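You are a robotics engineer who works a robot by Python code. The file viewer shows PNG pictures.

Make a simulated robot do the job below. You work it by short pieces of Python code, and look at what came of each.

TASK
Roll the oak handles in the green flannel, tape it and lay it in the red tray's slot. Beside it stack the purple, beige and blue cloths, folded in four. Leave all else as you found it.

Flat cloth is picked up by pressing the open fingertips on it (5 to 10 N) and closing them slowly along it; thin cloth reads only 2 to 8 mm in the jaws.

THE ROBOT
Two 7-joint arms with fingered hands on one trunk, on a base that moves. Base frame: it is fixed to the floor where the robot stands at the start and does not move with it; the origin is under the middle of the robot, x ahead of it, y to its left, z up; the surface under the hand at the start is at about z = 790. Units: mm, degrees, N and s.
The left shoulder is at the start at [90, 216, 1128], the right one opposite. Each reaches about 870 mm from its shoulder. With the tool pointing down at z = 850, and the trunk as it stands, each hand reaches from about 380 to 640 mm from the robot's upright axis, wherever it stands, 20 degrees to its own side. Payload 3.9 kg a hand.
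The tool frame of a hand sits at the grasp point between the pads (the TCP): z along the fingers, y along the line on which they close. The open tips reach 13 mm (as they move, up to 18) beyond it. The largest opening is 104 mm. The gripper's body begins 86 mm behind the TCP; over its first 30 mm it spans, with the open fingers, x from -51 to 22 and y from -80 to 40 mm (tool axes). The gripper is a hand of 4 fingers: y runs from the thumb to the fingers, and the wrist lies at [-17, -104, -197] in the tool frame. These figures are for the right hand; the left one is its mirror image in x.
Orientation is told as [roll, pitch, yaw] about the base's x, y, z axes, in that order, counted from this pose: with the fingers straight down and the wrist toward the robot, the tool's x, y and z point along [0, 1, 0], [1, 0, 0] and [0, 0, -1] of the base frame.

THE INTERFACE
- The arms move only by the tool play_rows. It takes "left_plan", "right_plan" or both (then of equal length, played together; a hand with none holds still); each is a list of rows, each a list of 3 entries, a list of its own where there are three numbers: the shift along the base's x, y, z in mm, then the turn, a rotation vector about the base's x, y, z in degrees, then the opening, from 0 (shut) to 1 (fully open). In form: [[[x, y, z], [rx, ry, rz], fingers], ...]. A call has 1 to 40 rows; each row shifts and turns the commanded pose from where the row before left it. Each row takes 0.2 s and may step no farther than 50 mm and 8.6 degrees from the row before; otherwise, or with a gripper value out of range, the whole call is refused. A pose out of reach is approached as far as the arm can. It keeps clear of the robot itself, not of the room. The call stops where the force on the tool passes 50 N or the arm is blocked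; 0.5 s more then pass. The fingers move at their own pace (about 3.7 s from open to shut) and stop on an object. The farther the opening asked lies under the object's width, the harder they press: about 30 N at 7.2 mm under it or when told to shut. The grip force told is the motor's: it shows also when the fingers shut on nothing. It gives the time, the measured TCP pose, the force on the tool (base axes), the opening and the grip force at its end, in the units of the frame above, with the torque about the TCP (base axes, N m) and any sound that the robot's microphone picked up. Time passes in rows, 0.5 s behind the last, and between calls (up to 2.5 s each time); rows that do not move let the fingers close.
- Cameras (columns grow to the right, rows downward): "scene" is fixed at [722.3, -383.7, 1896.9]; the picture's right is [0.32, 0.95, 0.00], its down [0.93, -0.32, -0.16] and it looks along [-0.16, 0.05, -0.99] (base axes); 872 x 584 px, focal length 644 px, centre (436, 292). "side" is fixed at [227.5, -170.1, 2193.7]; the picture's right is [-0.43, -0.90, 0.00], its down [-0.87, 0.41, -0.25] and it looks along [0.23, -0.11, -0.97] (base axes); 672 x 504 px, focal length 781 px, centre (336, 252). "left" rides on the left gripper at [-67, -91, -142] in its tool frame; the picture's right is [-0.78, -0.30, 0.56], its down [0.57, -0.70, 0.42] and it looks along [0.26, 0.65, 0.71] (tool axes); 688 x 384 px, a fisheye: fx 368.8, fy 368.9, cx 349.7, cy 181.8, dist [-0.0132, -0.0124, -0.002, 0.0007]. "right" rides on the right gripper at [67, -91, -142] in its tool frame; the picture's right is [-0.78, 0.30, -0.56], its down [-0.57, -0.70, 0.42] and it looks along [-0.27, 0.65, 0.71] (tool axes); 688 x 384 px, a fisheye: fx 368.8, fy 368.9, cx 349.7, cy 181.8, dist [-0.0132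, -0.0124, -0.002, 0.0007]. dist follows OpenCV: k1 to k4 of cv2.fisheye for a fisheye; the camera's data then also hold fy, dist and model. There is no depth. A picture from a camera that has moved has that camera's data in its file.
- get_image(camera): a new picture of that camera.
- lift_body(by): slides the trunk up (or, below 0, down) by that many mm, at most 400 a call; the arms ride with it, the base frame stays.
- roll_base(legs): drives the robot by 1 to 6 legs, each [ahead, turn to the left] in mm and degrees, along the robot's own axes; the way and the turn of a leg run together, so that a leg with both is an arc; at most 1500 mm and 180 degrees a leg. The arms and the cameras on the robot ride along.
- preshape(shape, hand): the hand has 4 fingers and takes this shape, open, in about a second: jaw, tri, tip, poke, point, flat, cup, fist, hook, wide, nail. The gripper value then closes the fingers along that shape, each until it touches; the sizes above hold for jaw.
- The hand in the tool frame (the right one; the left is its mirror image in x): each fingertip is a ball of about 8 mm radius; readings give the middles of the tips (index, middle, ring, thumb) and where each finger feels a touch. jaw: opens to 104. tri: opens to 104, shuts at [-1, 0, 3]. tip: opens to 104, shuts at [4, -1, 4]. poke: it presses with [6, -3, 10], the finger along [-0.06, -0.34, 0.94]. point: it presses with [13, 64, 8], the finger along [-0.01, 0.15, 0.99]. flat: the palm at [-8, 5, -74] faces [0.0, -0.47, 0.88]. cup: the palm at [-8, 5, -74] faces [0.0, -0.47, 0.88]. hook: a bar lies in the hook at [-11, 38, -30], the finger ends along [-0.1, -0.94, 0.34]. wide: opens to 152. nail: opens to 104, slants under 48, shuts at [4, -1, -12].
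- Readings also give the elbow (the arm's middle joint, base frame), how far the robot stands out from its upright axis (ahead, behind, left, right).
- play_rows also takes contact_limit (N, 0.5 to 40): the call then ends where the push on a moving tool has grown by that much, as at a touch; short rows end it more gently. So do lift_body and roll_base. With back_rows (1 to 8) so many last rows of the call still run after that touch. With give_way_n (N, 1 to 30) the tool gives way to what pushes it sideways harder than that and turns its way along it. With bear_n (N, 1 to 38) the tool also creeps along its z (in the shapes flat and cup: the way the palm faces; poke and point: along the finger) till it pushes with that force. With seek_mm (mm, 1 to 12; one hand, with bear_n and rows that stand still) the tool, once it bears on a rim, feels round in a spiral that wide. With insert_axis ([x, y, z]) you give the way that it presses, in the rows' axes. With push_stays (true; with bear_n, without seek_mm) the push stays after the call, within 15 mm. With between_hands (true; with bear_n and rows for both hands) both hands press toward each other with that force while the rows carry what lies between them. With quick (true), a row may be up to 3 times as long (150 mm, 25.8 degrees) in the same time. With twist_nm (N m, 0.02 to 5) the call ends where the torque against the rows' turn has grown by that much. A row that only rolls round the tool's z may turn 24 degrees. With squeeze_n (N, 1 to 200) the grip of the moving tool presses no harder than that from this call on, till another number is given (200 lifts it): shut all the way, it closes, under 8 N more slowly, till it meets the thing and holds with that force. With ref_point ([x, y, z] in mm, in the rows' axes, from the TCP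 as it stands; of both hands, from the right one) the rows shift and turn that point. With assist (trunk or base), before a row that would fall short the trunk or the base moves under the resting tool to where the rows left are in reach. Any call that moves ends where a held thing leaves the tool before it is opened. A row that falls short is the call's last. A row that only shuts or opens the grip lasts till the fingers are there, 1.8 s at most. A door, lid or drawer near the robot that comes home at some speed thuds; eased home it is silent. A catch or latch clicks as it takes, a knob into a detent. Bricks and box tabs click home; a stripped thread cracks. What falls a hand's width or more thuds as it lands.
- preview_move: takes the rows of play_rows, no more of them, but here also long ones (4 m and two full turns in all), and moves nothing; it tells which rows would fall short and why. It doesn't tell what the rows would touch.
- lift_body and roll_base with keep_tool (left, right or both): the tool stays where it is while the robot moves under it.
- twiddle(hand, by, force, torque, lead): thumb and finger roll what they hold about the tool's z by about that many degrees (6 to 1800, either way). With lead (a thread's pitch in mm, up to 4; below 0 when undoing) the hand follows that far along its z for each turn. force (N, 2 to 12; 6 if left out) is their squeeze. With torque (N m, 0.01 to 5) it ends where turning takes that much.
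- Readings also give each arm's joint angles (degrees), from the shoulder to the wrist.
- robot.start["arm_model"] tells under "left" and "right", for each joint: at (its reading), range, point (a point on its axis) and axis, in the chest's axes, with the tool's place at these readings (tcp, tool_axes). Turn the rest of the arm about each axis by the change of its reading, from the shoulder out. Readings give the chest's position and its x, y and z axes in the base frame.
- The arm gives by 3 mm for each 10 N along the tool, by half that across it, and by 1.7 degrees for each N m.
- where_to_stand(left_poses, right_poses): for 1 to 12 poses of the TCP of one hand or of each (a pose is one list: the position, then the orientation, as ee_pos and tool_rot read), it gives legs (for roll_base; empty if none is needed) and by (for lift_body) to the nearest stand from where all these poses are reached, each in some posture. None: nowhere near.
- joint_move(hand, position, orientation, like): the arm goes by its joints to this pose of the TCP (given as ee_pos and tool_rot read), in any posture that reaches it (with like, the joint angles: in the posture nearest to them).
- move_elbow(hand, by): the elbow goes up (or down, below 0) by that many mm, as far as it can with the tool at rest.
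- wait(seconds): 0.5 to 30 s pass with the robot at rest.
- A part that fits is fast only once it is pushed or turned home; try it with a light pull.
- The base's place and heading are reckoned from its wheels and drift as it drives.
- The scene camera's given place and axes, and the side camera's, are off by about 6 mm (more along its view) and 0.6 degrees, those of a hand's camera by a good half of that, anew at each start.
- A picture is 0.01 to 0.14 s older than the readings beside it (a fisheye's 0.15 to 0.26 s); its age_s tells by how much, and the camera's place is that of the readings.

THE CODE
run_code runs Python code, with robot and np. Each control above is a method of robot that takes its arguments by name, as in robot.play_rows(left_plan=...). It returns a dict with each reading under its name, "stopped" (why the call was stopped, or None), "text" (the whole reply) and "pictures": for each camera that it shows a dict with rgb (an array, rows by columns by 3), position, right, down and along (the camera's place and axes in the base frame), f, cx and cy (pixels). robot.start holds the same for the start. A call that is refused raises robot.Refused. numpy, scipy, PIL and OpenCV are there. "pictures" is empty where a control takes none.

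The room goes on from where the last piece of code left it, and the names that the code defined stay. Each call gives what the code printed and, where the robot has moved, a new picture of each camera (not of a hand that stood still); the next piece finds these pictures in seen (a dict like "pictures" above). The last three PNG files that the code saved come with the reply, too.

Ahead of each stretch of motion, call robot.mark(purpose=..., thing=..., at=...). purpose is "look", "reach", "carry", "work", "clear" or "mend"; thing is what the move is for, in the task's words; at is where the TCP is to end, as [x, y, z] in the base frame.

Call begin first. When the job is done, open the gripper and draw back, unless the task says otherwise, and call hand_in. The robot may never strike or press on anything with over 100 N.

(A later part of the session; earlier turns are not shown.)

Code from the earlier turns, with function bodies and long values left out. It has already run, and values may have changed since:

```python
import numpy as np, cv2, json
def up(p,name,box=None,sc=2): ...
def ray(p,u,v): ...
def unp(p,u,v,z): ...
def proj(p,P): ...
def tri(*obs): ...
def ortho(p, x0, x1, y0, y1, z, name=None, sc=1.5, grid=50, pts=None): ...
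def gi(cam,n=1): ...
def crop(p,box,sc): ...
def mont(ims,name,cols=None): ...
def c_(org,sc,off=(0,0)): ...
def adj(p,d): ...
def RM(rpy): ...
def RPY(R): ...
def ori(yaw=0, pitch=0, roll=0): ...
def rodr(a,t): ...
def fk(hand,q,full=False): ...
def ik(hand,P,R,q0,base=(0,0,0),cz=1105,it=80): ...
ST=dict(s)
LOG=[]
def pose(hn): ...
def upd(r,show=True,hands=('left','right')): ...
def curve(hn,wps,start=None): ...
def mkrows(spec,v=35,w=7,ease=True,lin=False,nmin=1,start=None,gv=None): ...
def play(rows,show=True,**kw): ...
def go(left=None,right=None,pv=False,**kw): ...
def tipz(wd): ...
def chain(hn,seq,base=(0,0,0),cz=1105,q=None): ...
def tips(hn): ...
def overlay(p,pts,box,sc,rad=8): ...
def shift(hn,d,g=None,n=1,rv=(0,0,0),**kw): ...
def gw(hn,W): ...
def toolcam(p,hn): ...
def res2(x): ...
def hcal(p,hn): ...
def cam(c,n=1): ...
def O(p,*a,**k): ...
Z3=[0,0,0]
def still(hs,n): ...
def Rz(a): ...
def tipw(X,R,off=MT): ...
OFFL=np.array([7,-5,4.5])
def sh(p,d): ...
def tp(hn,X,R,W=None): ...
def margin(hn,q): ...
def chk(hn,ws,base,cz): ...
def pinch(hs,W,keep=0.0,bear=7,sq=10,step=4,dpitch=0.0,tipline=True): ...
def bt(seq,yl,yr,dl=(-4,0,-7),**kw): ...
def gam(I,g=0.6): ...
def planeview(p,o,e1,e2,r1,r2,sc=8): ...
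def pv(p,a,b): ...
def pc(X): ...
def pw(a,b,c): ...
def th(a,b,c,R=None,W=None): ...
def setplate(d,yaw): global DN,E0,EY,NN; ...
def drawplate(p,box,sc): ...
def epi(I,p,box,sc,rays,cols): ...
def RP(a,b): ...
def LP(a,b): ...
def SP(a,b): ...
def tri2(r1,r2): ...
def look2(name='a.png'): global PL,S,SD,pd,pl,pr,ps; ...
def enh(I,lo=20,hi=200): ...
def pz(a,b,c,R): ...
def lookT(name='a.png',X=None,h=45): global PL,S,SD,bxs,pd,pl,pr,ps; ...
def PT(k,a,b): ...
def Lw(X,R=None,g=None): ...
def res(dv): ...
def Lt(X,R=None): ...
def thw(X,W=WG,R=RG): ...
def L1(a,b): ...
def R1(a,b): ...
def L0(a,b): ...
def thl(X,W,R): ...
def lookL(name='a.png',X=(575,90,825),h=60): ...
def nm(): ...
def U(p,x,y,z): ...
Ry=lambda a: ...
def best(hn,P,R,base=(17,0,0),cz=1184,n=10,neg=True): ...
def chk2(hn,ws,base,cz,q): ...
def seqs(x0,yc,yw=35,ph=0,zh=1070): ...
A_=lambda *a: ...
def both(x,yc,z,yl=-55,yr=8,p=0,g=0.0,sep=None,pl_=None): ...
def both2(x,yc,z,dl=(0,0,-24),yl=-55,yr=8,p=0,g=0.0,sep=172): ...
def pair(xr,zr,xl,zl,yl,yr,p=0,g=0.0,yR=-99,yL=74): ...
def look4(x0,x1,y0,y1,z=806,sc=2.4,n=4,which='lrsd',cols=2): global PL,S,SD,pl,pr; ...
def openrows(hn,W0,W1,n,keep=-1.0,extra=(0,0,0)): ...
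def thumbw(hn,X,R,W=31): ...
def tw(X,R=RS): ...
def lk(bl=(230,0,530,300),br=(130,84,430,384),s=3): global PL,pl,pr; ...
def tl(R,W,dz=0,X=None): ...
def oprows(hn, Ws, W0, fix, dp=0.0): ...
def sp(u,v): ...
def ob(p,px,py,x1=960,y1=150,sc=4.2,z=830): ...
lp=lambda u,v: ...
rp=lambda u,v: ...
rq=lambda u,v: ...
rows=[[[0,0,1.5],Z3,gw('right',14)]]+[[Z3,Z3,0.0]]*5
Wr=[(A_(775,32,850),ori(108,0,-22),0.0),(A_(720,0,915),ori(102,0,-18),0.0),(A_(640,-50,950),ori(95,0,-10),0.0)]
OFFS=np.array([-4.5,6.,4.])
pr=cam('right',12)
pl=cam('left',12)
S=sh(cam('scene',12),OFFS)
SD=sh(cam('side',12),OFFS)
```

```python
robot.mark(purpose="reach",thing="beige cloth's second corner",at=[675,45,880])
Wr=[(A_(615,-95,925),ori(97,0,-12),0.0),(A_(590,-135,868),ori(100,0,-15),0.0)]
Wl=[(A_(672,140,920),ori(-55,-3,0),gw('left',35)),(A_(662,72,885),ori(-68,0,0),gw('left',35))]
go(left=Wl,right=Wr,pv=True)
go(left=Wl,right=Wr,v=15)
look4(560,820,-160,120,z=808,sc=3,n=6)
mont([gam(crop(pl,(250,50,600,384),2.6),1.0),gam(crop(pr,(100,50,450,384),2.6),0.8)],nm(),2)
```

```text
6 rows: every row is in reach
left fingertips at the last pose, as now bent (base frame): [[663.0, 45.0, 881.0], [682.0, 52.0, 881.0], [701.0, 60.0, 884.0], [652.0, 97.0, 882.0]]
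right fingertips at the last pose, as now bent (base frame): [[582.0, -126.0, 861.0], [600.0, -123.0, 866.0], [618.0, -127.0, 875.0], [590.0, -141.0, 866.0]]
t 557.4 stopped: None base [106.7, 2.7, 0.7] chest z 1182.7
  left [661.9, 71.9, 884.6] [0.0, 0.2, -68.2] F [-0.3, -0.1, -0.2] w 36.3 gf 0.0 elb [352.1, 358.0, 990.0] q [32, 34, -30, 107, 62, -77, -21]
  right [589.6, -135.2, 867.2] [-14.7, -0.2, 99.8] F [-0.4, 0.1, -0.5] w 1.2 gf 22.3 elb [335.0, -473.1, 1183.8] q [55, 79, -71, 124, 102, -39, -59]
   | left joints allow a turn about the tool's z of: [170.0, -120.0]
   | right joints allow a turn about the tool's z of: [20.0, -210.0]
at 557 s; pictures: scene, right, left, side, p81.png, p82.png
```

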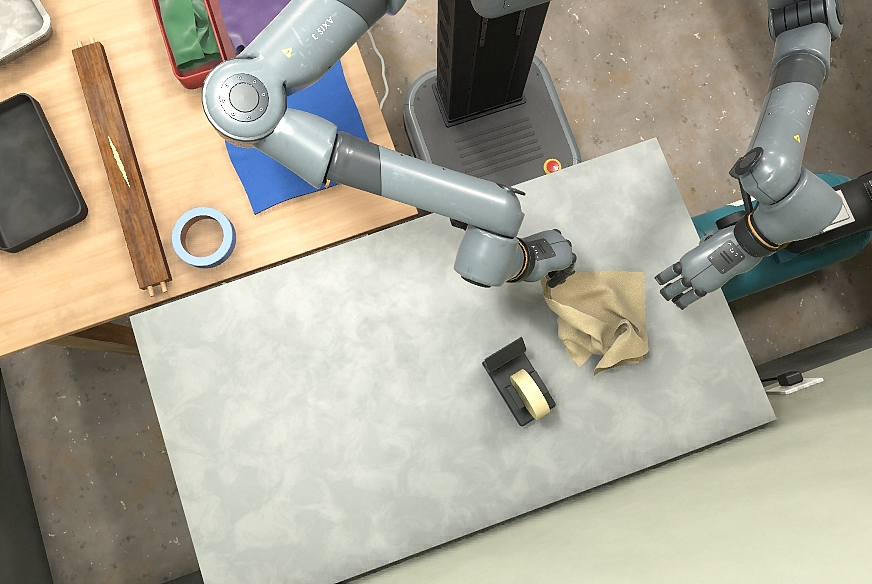

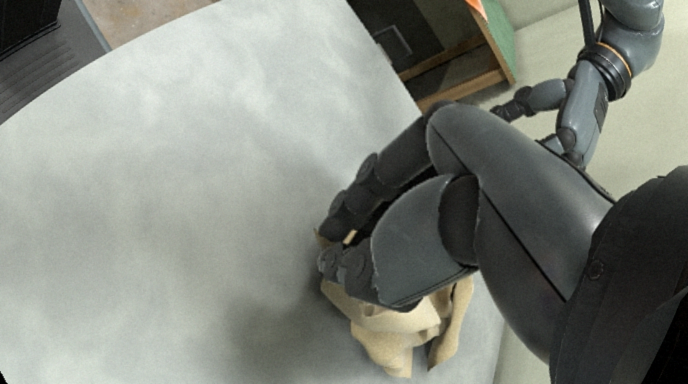

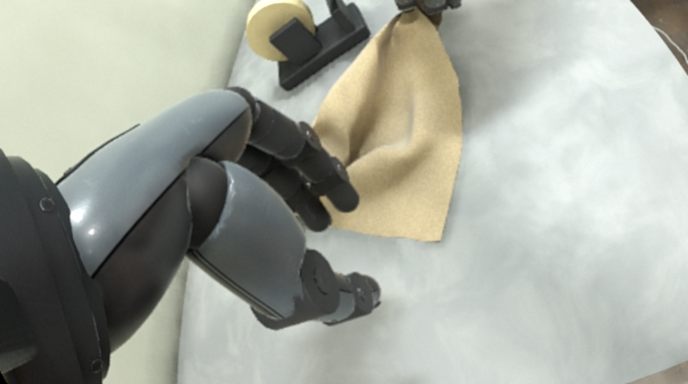

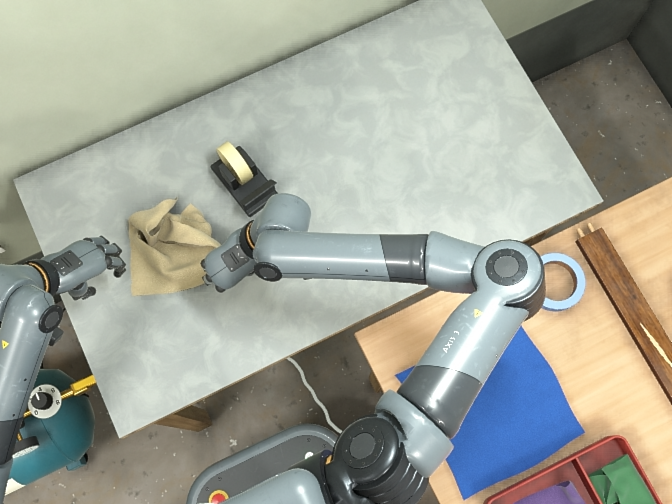

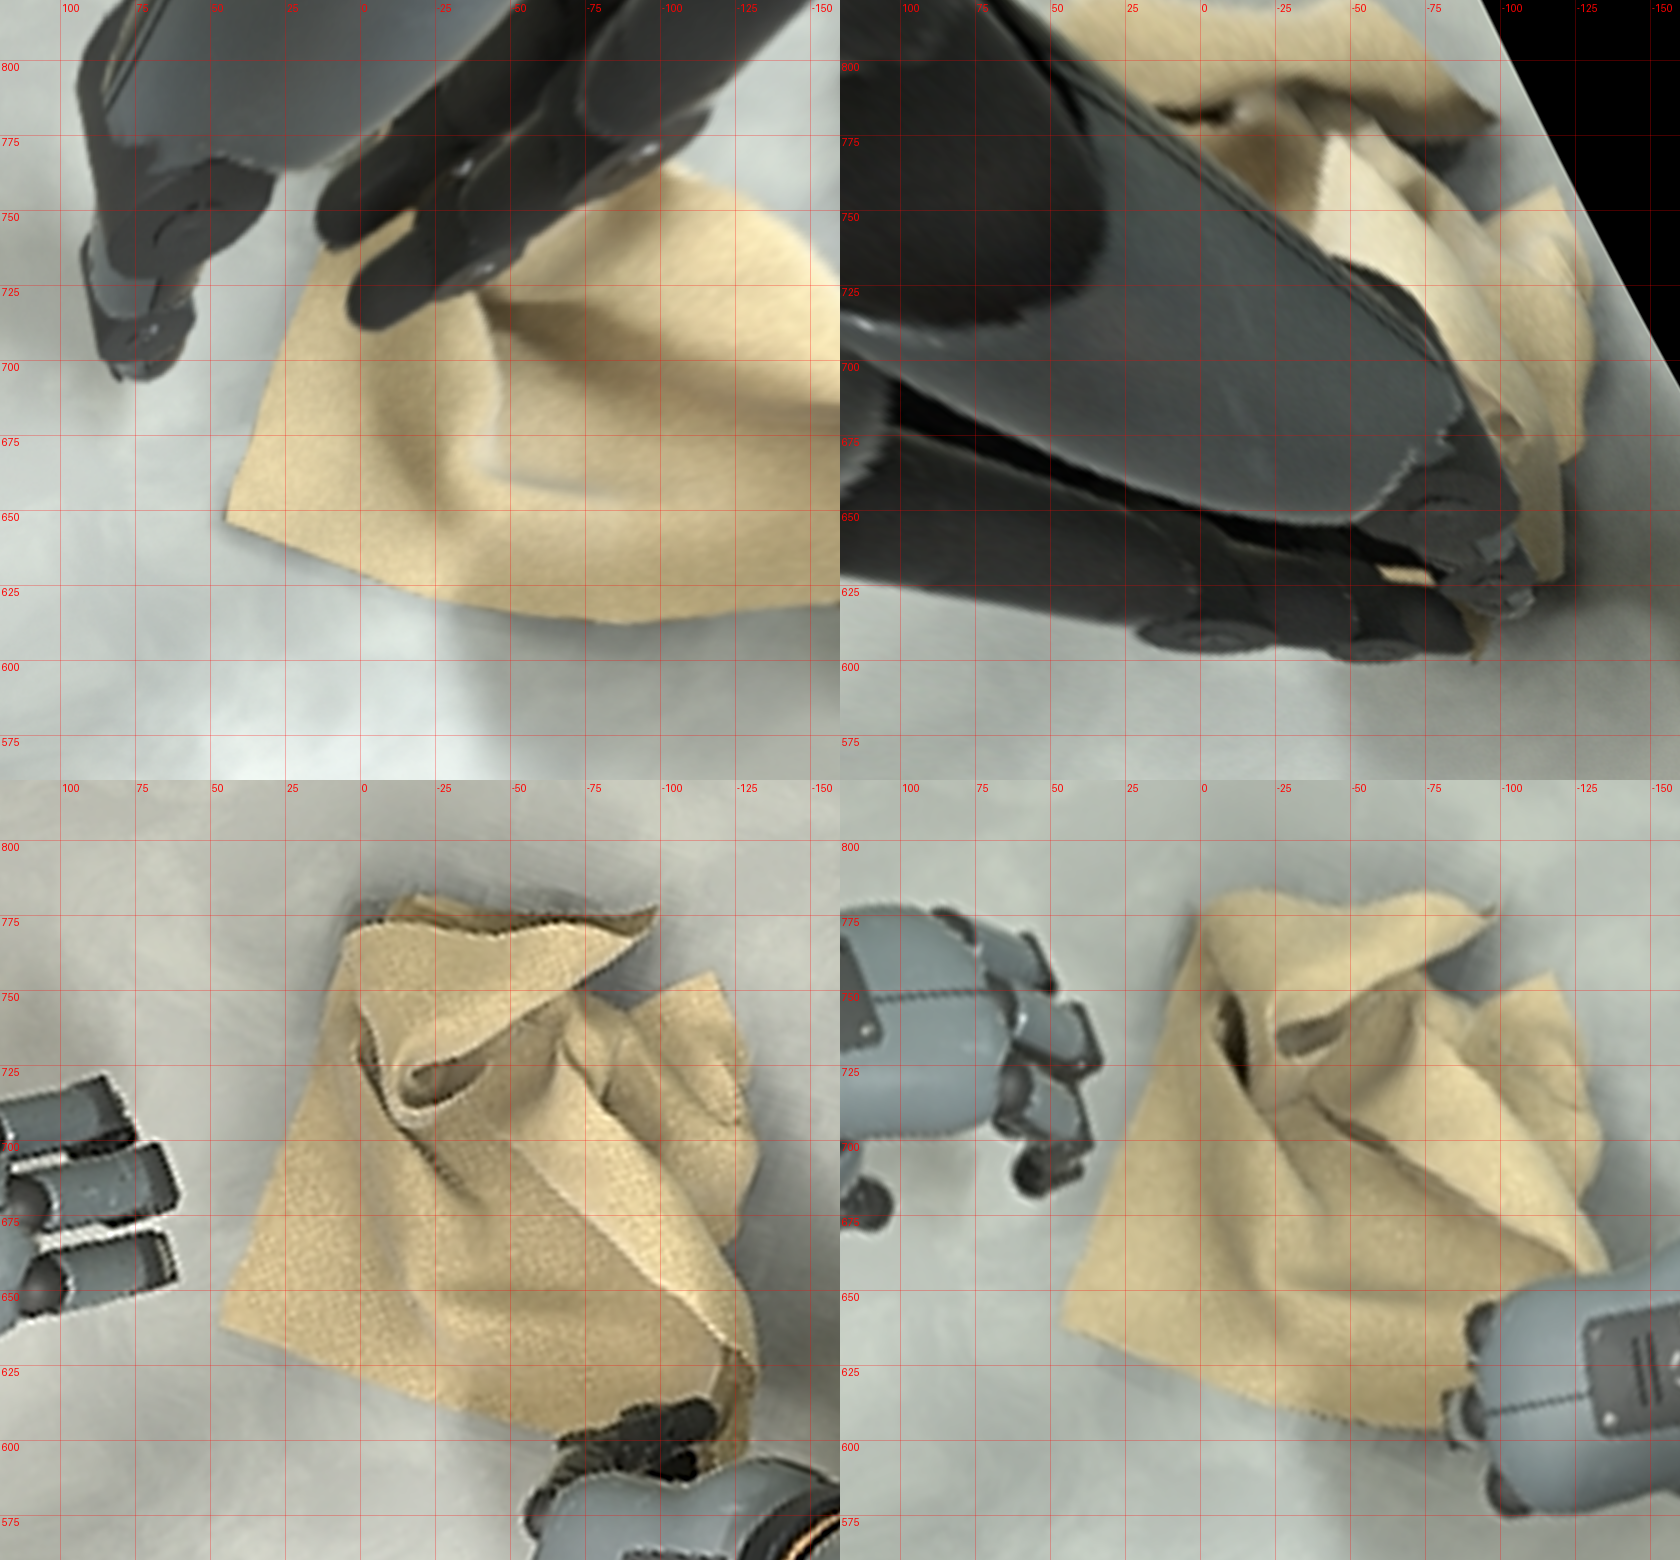

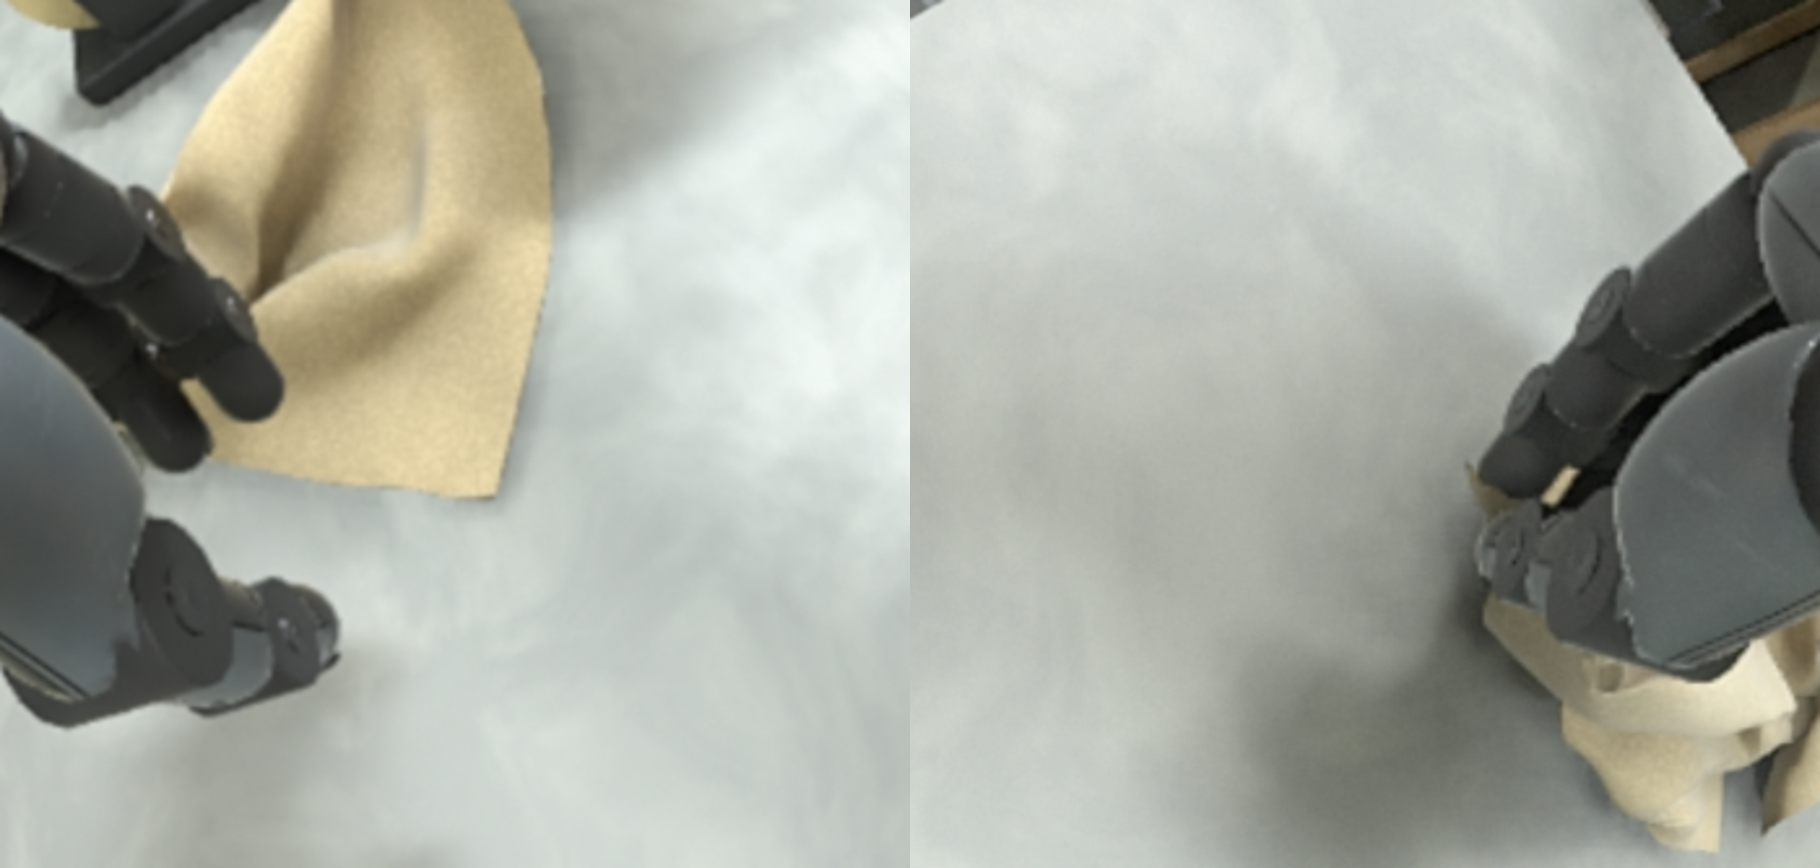

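```python
At=unp(pl,250+495/2.6,50+496/2.6,802.5);print(At)
d=np.array([np.cos(np.radians(-65)),np.sin(np.radians(-65)),0]);Pg=At+d*28;Pg[2]=818
robot.mark(purpose="reach",thing="beige cloth's second corner",at=Pg.round().tolist())
R=ori(-65,0,0);g=gw('left',35)
go(left=[(Pg+[0,3,28],R,g),(Pg,R,g)],v=16)
play(still(['left'],7),bear_n=7)
pl=cam('left',6);a=gam(crop(pl,(270,150,450,340),4.5),1.0)
robot.mark(purpose="work",thing="beige cloth (pinch corner)",at=(Pg+d*14).round().tolist())
mont([a],nm(),1)
```

```text
[639.67074655  49.50467515 802.5       ]
t 559.3 stopped: None base [106.7, 2.7, 0.7] chest z 1182.7
  left [651.9, 24.4, 817.8] [0.2, 0.0, -65.1] F [-0.4, -0.1, -0.2] w 36.3 gf 0.0 elb [340.9, 330.9, 965.8] q [29, 28, -39, 102, 51, -68, -17]
   | left joints allow a turn about the tool's z of: [170.0, -110.0]
t 561.2 stopped: None base [106.7, 2.7, 0.7] chest z 1182.7
  left [652.0, 24.0, 812.1] [0.3, -0.3, -65.1] F [-0.6, 0.5, 7.6] w 34.5 gf 0.1 elb [340.0, 329.9, 964.0] q [28, 28, -39, 101, 51, -67, -17]
   | left_mean force: [-0.74, 0.23, 4.69]
   | left_touch: [-, -, -, [-3.7, -31.3, 12.8]]
   | right_mean force: [-0.25, -0.05, -0.47]
   | left joints allow a turn about the tool's z of: [170.0, -100.0]
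at 561 s; pictures: scene, left, side, p83.png
```

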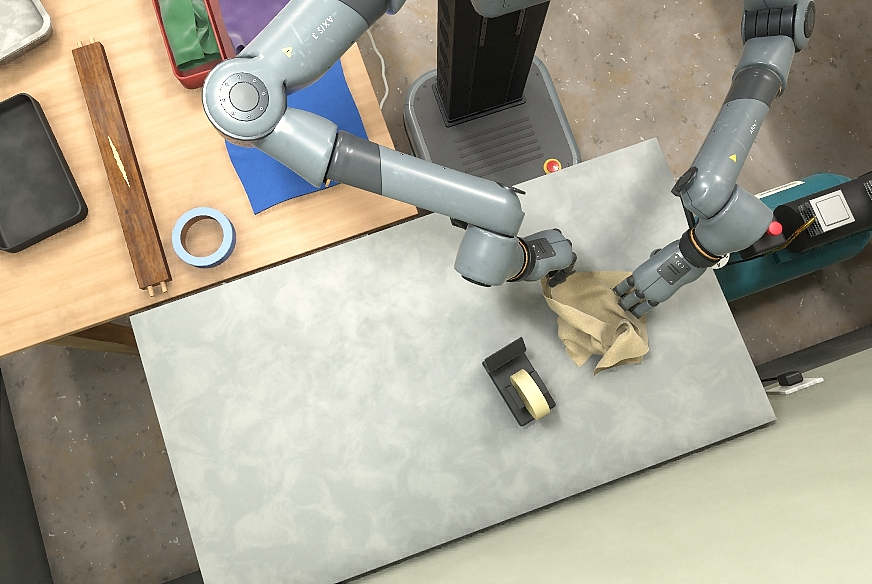

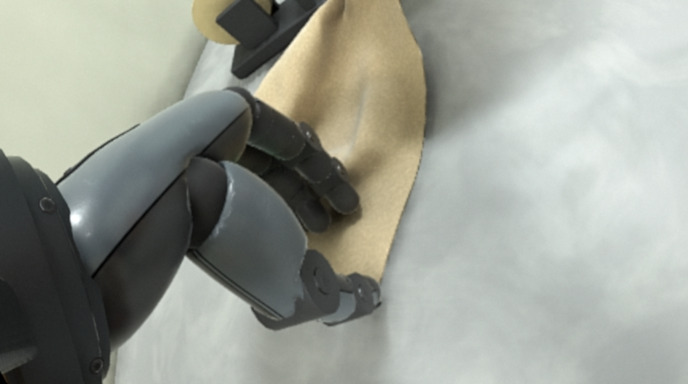

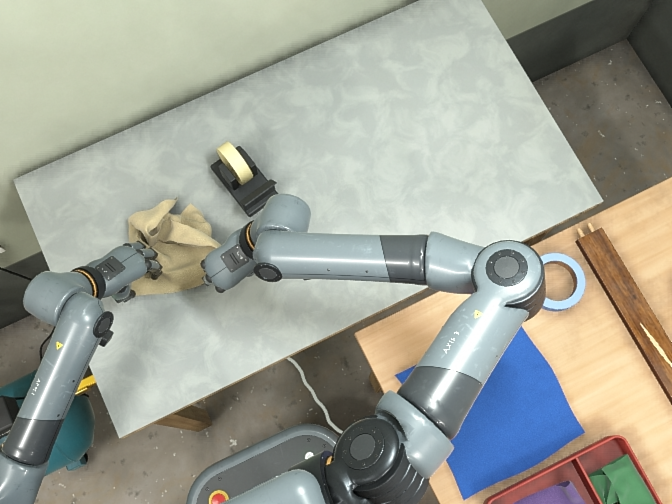

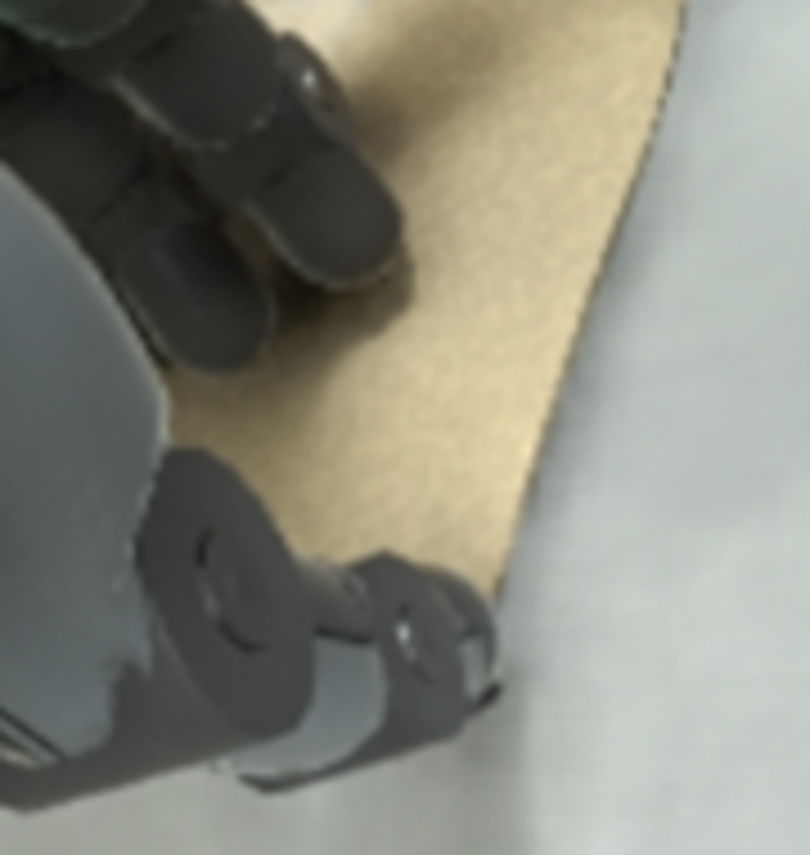

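```python
import re
out=[]
for i,L in enumerate(LOG):
    t=L.get('text','')
    for hn in('left','right'):
        f=L.get(hn+'_force')
        if f is not None and f[2]>4 and L.get('time',0)>330:
            m=re.search(hn+r'_touch: (.*)',t)
            out.append((i,L.get('time'),hn,L[hn+'_ee_pos'][2],L[hn+'_tool_rot'][:2],L[hn+'_grip_width'],f[2],m.group(1) if m else None))
for o in out[-45:]: print(o)
print(np.round(ST['left_fingertips'],1))
```

```text
(156, 388.7, 'left', 812.1, [0.1, -0.3], 36.1, 8.2, '[-, -, -, [-4.2, -30.7, 13.5]]')
(156, 388.7, 'right', 816.1, [-0.2, -0.5], 34.3, 6.6, None)
(157, 391.4, 'left', 811.5, [0.0, -0.5], 6.4, 7.0, None)
(157, 391.4, 'right', 815.6, [-0.1, -0.3], 4.6, 5.1, None)
(169, 433.0, 'left', 813.4, [-0.1, -0.2], 0.0, 5.1, None)
(177, 451.3, 'left', 813.0, [-0.1, -0.5], 32.9, 6.6, None)
(177, 451.3, 'right', 818.8, [0.0, -0.8], 32.9, 6.4, None)
(178, 454.0, 'right', 819.6, [0.1, -0.4], 0.0, 4.4, None)
(181, 458.4, 'left', 815.3, [-0.1, -0.5], 38.2, 5.2, None)
(181, 458.4, 'right', 819.6, [-0.2, -0.5], 39.1, 6.6, None)
(182, 460.6, 'left', 814.7, [-0.3, -0.5], 0.0, 5.8, None)
(187, 474.5, 'right', 816.9, [0.3, -0.4], 78.4, 4.4, None)
(188, 477.8, 'right', 817.4, [-0.5, 0.0], 78.2, 5.2, None)
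(189, 480.2, 'right', 817.8, [-0.1, -0.1], 80.0, 4.6, None)
(190, 484.6, 'right', 819.2, [11.2, -1.3], 78.2, 6.0, '[-, -, [-38.1, 49.6, 8.9], -]')
(191, 489.0, 'right', 819.8, [0.0, -0.3], 78.9, 6.9, None)
(192, 492.8, 'right', 819.6, [0.0, -0.4], 78.4, 6.7, None)
(193, 494.1, 'left', 812.9, [0.1, -0.1], 0.0, 6.4, None)
(193, 494.1, 'right', 819.7, [0.0, -0.4], 78.7, 6.2, None)
(194, 496.3, 'right', 819.6, [0.0, -0.2], 78.2, 6.0, None)
(196, 500.6, 'right', 818.6, [0.3, 0.3], 44.9, 6.8, None)
(197, 504.6, 'right', 817.9, [0.3, 0.6], 6.9, 7.9, None)
(215, 561.2, 'left', 812.1, [0.3, -0.3], 34.5, 7.6, '[-, -, -, [-3.7, -31.3, 12.8]]')
[[ -9.5  25.4   3.9]
 [ 11.3  26.3   3.2]
 [ 32.8  26.4   1.4]
 [  0.7 -27.    3.3]]
at 561 s; pictures: none, as the robot has not moved
```

```python
pinch(['left'],35,keep=0.9,sq=22,bear=6,tipline=False)
pl=cam('left',6);pr=cam('right',4);mont([gam(crop(pl,(250,130,470,340),4),1.0)],nm(),1)
```

```text
t 563.9 stopped: None base [106.7, 2.7, 0.7] chest z 1182.7
  left [658.5, 11.8, 811.8] [0.2, -0.3, -65.1] F [-0.9, 1.0, 7.8] w 3.5 gf 22.3 elb [346.9, 320.1, 965.2] q [30, 26, -40, 99, 50, -67, -17]
   | left_mean force: [-0.91, 1.18, 7.11]
   | right_mean force: [-0.16, 0.08, -0.44]
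   | left joints allow a turn about the tool's z of: [160.0, -100.0]
at 564 s; pictures: scene, left, side, p84.png
```

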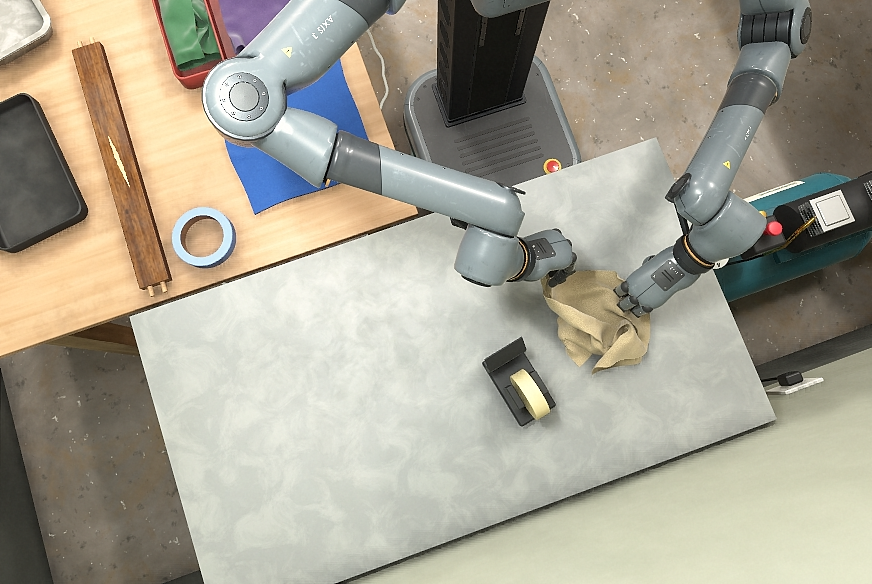

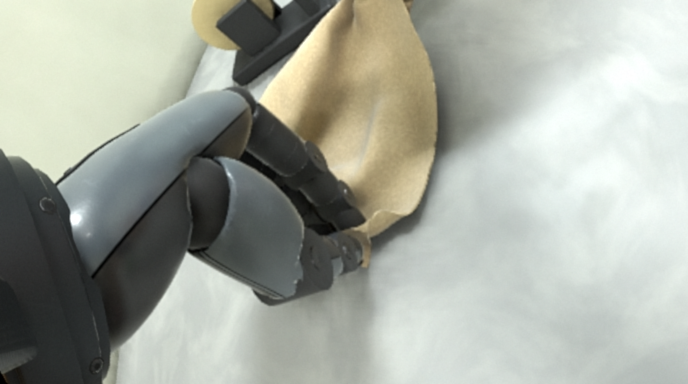

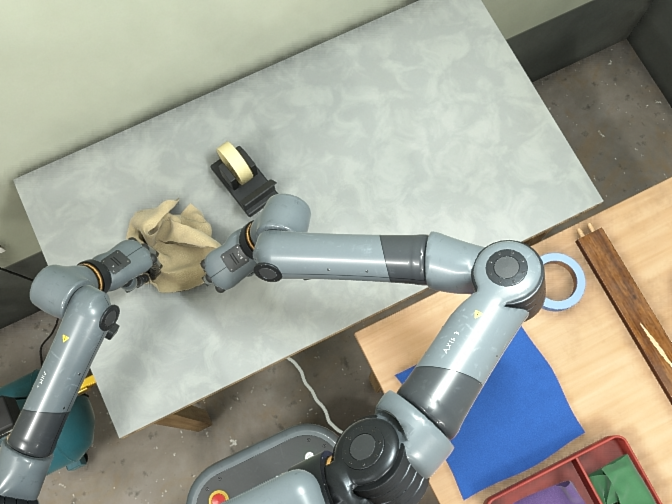

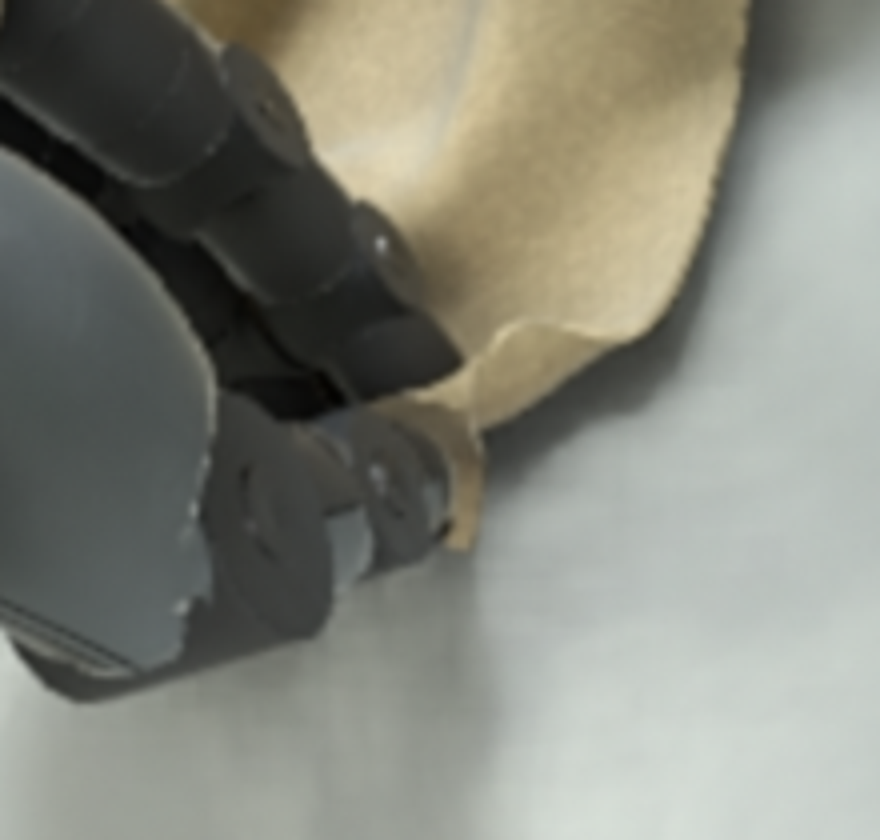

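```python
def B2(x,z,yc=-10,sep=170,yl=-55,yr=105,rr=-15,pl_=0,rl=0,dz=0,dx=0,g=0.0):
    return (A_(x+dx,yc+sep/2,z+dz)-OFFL,ori(yl,pl_,rl),g),(A_(x,yc-sep/2,z),ori(yr,0,rr),g)
b0=tuple(ST['robot x, y, heading'])
for yr,rr in((105,-15),(105,0),(120,0),(120,15),(90,0)):
    ws=[B2(630,920,yr=yr,rr=rr),B2(640,980,yr=yr,rr=rr),B2(640,1040,yr=yr,rr=rr)]
    print(yr,rr,chk2('right',[w[1] for w in ws],b0,1182.4,ST['right_joint angles']))
    ws=[B2(x,z,yr=yr,rr=rr) for x,z in((535,1040),(545,1000),(625,950),(700,890),(640,895),(555,828))]
    print('   ',chk2('right',[w[1] for w in ws],(2,2.7,0.7),1182.4,ST['right_joint angles']))
print(chk2('left',[w[0] for w in ws],(2,2.7,0.7),1182.4,ST['left_joint angles']))
```

```text
105 -15 ['e0 m28 j6 -54', 'e0 m29 j6 -64', 'e0 m29 j6 -71']
    ['e0 m29 j6 -66', 'e0 m31 j6 -67', 'e0 m44 j6 -71', 'e0 m41 j6 -74', 'e0 m44 j6 -71', 'e0 m42 j6 -61']
105 0 ['e0 m41 j6 -70', 'e0 m37 j6 -78', 'e0 m32 j6 -83']
    ['e0 m35 j6 -80', 'e0 m35 j6 -80', 'e0 m32 j6 -83', 'e19 m11 j6 -89', 'e1971 m2 j6 -113', 'e1936 m2 j6 -113']
120 0 ['e0 m35 j6 -80', 'e0 m29 j6 -86', 'e0 m25 j6 -90']
    ['e0 m27 j6 -88', 'e0 m28 j6 -87', 'e0 m23 j6 -92', 'e47 m18 j6 -97', 'e0 m22 j6 -93', 'e0 m34 j6 -81']
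120 15 ['e0 m24 j6 -91', 'e0 m19 j6 -96', 'e0 m15 j6 -100']
    ['e0 m16 j6 -99', 'e0 m17 j6 -98', 'e4 m4 j6 -111', 'e99 m10 j6 -105', 'e30 m8 j6 -107', 'e1950 m2 j6 -113']
90 0 ['e0 m33 j6 -59', 'e0 m34 j6 -68', 'e0 m35 j6 -75']
    ['e0 m35 j6 -70', 'e0 m37 j6 -71', 'e0 m41 j6 -74', 'e0 m37 j6 -78', 'e0 m41 j6 -74', 'e0 m48 j6 -65']
['e0 m20 j6 -75', 'e0 m22 j6 -66', 'e0 m42 j6 -60', 'e0 m59 j6 -56', 'e0 m49 j6 -56', 'e0 m34 j6 -49']
at 564 s; pictures: none, as the robot has not moved
```

```python
robot.mark(purpose="work",thing="beige cloth (shake out by two corners)",at=[640,-95,1030])
Wl=[(A_(656,18,855),ori(-64,0,0),0.0),B2(630,925,dx=12,yc=-35,yl=-60)[0],B2(640,1030,yc=-15)[0]]
Wr=[(A_(594,-134,885),ori(101,0,-15),0.0),B2(622,930,yc=-35,yr=103)[1],B2(640,1030,yc=-15)[1]]
go(left=Wl,right=Wr,v=16)
pr=cam('right',6);pl=cam('left',6);PL=sh(pl,OFFL);S=sh(cam('scene',6),OFFS);SD=sh(cam('side',6),OFFS)
mont([gam(crop(pl,(200,0,688,384),1.8),1.0),gam(crop(pr,(0,0,488,384),1.8),0.8)],nm(),2)
mont([gam(crop(S,(520,180,760,400),3.6),1.0),gam(crop(SD,(60,130,300,350),3.6),1.0)],nm(),2)
```

```text
t 567.7 stopped: None base [106.7, 2.7, 0.7] chest z 1183.7
  left [632.7, 74.9, 1021.3] [-0.1, 0.1, -55.1] F [-0.1, -0.1, -0.6] w 3.0 gf 21.8 elb [374.1, 365.2, 1016.8] q [37, 36, -22, 122, 60, -91, 4]
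  right [641.2, -100.2, 1029.6] [-15.0, 0.0, 105.1] F [-0.3, -0.1, -0.6] w 1.2 gf 21.9 elb [374.1, -447.0, 1221.1] q [70, 74, -58, 114, 118, -60, -59]
   | left joints allow a turn about the tool's z of: [190.0, -150.0]
   | right joints allow a turn about the tool's z of: [180.0, -150.0]
at 568 s; pictures: scene, right, left, side, p85.png, p86.png
```

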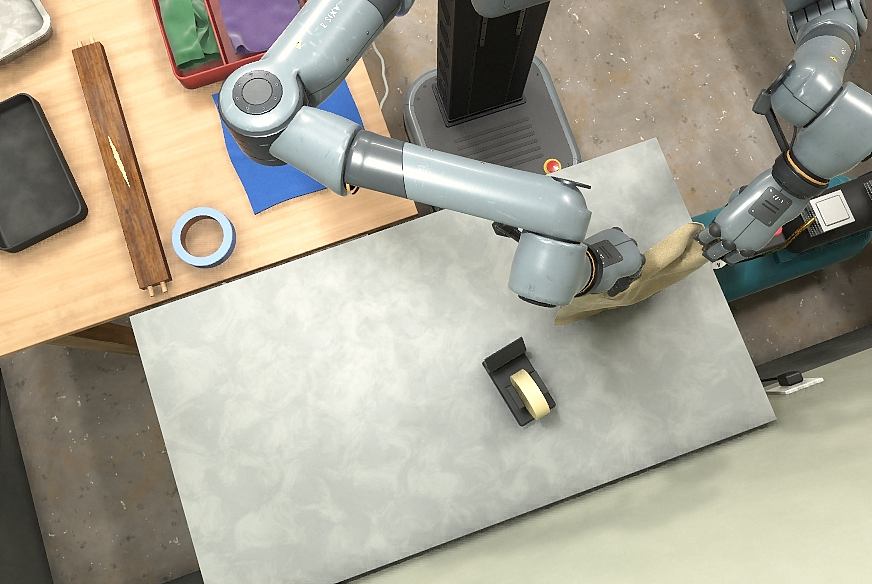

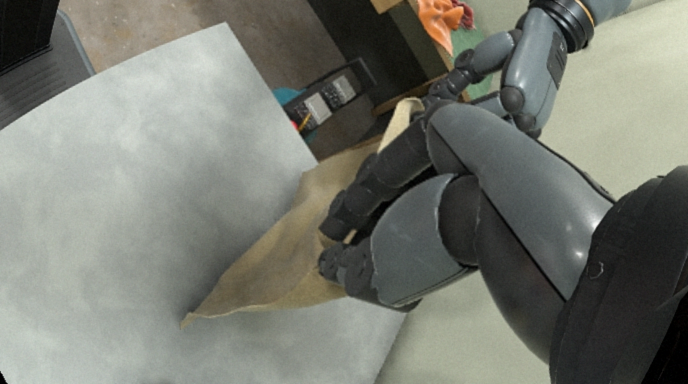

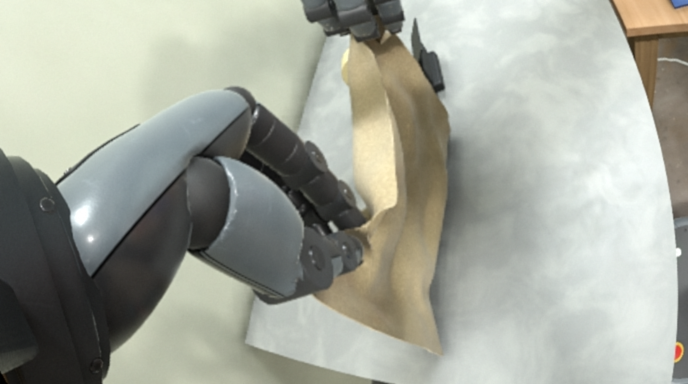

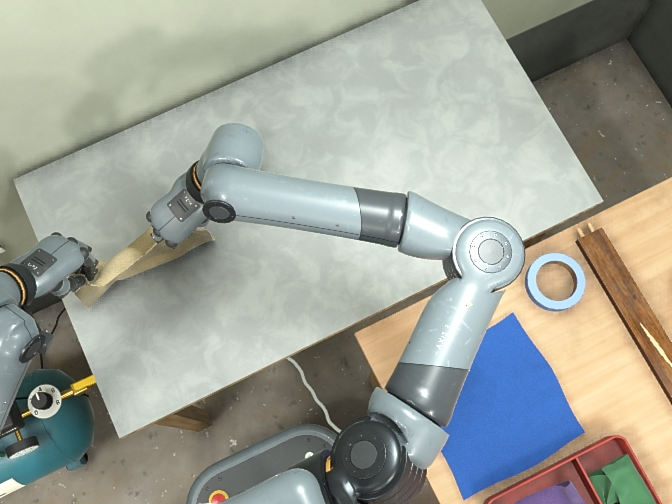

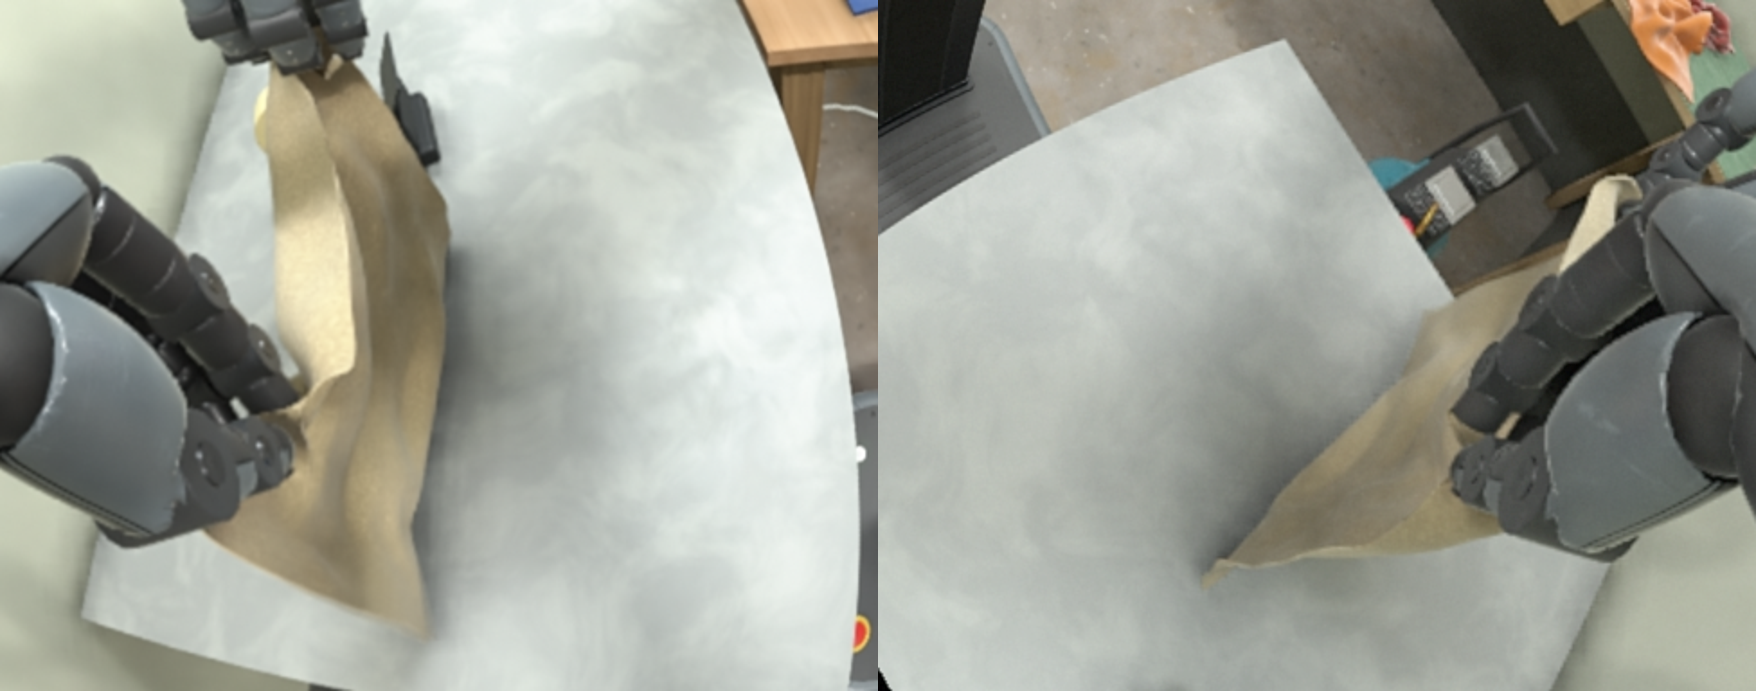

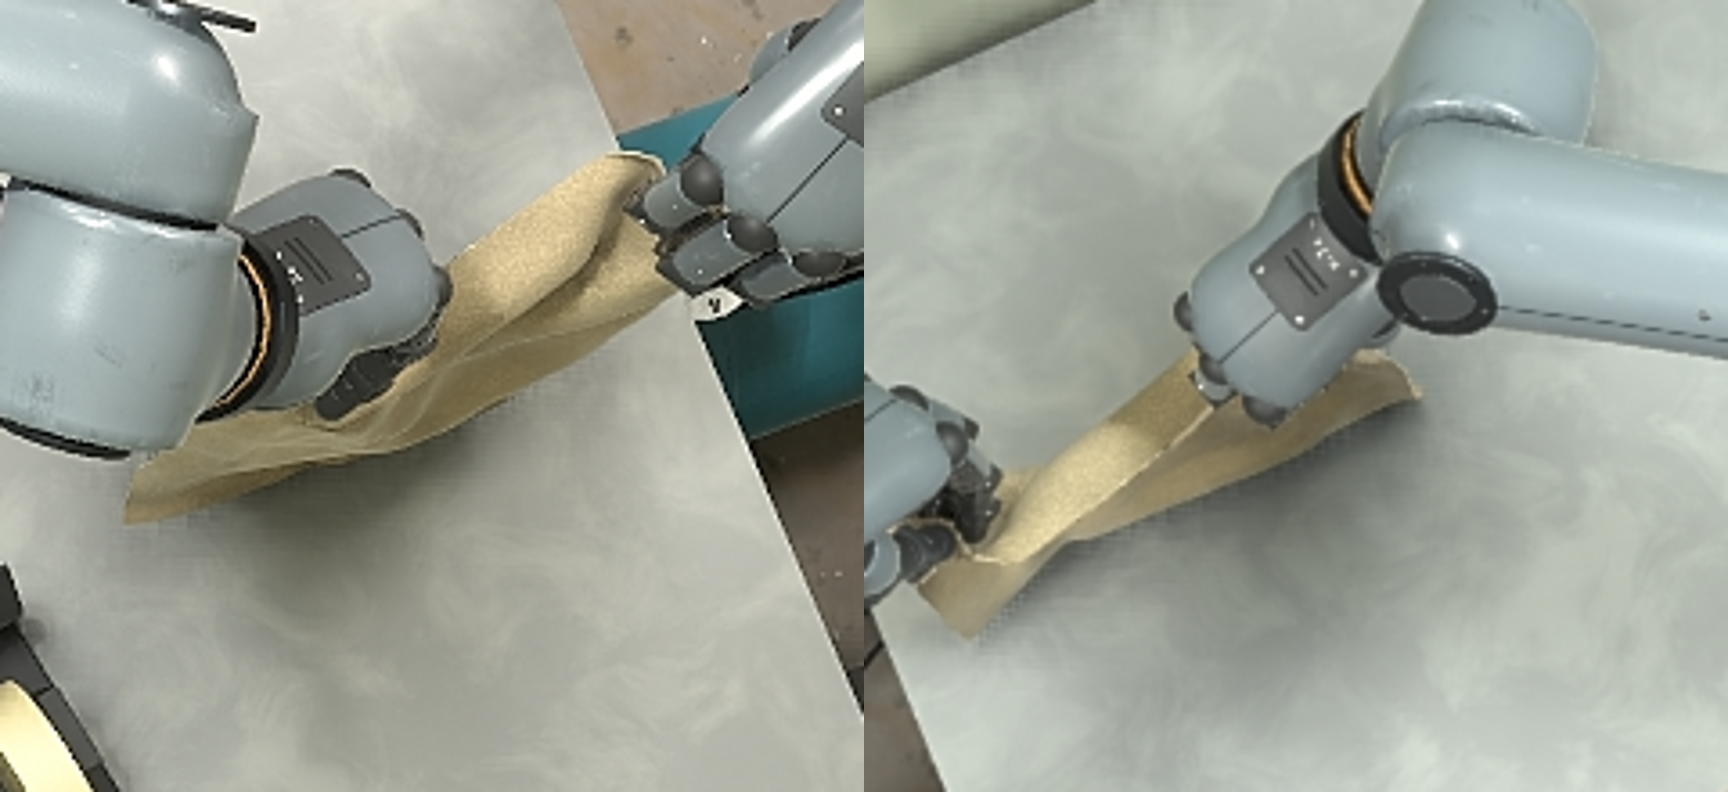

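```python
BR=tri((S,554.7,325),(SD,214.4,240.6),(pr,181.7,326));BL=tri((SD,90,307.2),(PL,437.8,354.4))
print(BR,BL,np.linalg.norm(BR[0]-BL[0]))
print(tri((SD,60+(1065-864)/3.6,130+542/3.6),(PL,200+412/1.8,522/1.8)))
```

```text
(array([ 675.4, -129.3,  803.4]), [1.9, 3.7, 4.2]) (array([645.9, 118.1, 843.2]), [5.1, 5.1]) 252.31141472394785
(array([670.4,  59.1, 837.8]), [2.4, 2.4])
at 568 s; pictures: none, as the robot has not moved
```

```python
print('kink',tri((pr,304,173),(PL,428.9,290)),tri((pr,304,173),(SD,115.8,280.6)))
print('corner',tri((pr,304,173),(PL,437.8,354.4)),tri((pr,304,173),(SD,90,307.2)))
print(tri((pr,181.7,326),(S,554.7,325)),tri((pr,181.7,326),(PL,449,118)),tri((pr,181.7,326),(PL,450,135)))
for X in([646,118,843],[655,125,815],[670,59,838]): print(proj(pr,np.array(X,float)))
mont([gam(crop(pr,(160,80,440,350),3.3),0.8),gam(crop(pl,(280,20,480,384),2.45),1.0)],nm(),2)
```

```text
kink (array([646.3,  64.6, 875.2]), [9.5, 9.5]) (array([641.8,  48.4, 890.1]), [8.6, 8.6])
corner (array([656.3, 120.1, 816.1]), [4.7, 4.7]) (array([651.9, 122.9, 810.7]), [1.0, 1.0])
(array([ 675.6, -132.3,  815.6]), [1.6, 1.6]) (array([ 670.4, -135.8,  837.8]), [1.9, 1.9]) (array([ 678.5, -129.4,  812.3]), [1.8, 1.8])
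[315.80815502 163.31961927]
[307.6881156  172.74011964]
[298.18966679 205.8452697 ]
at 568 s; pictures: p87.png
```

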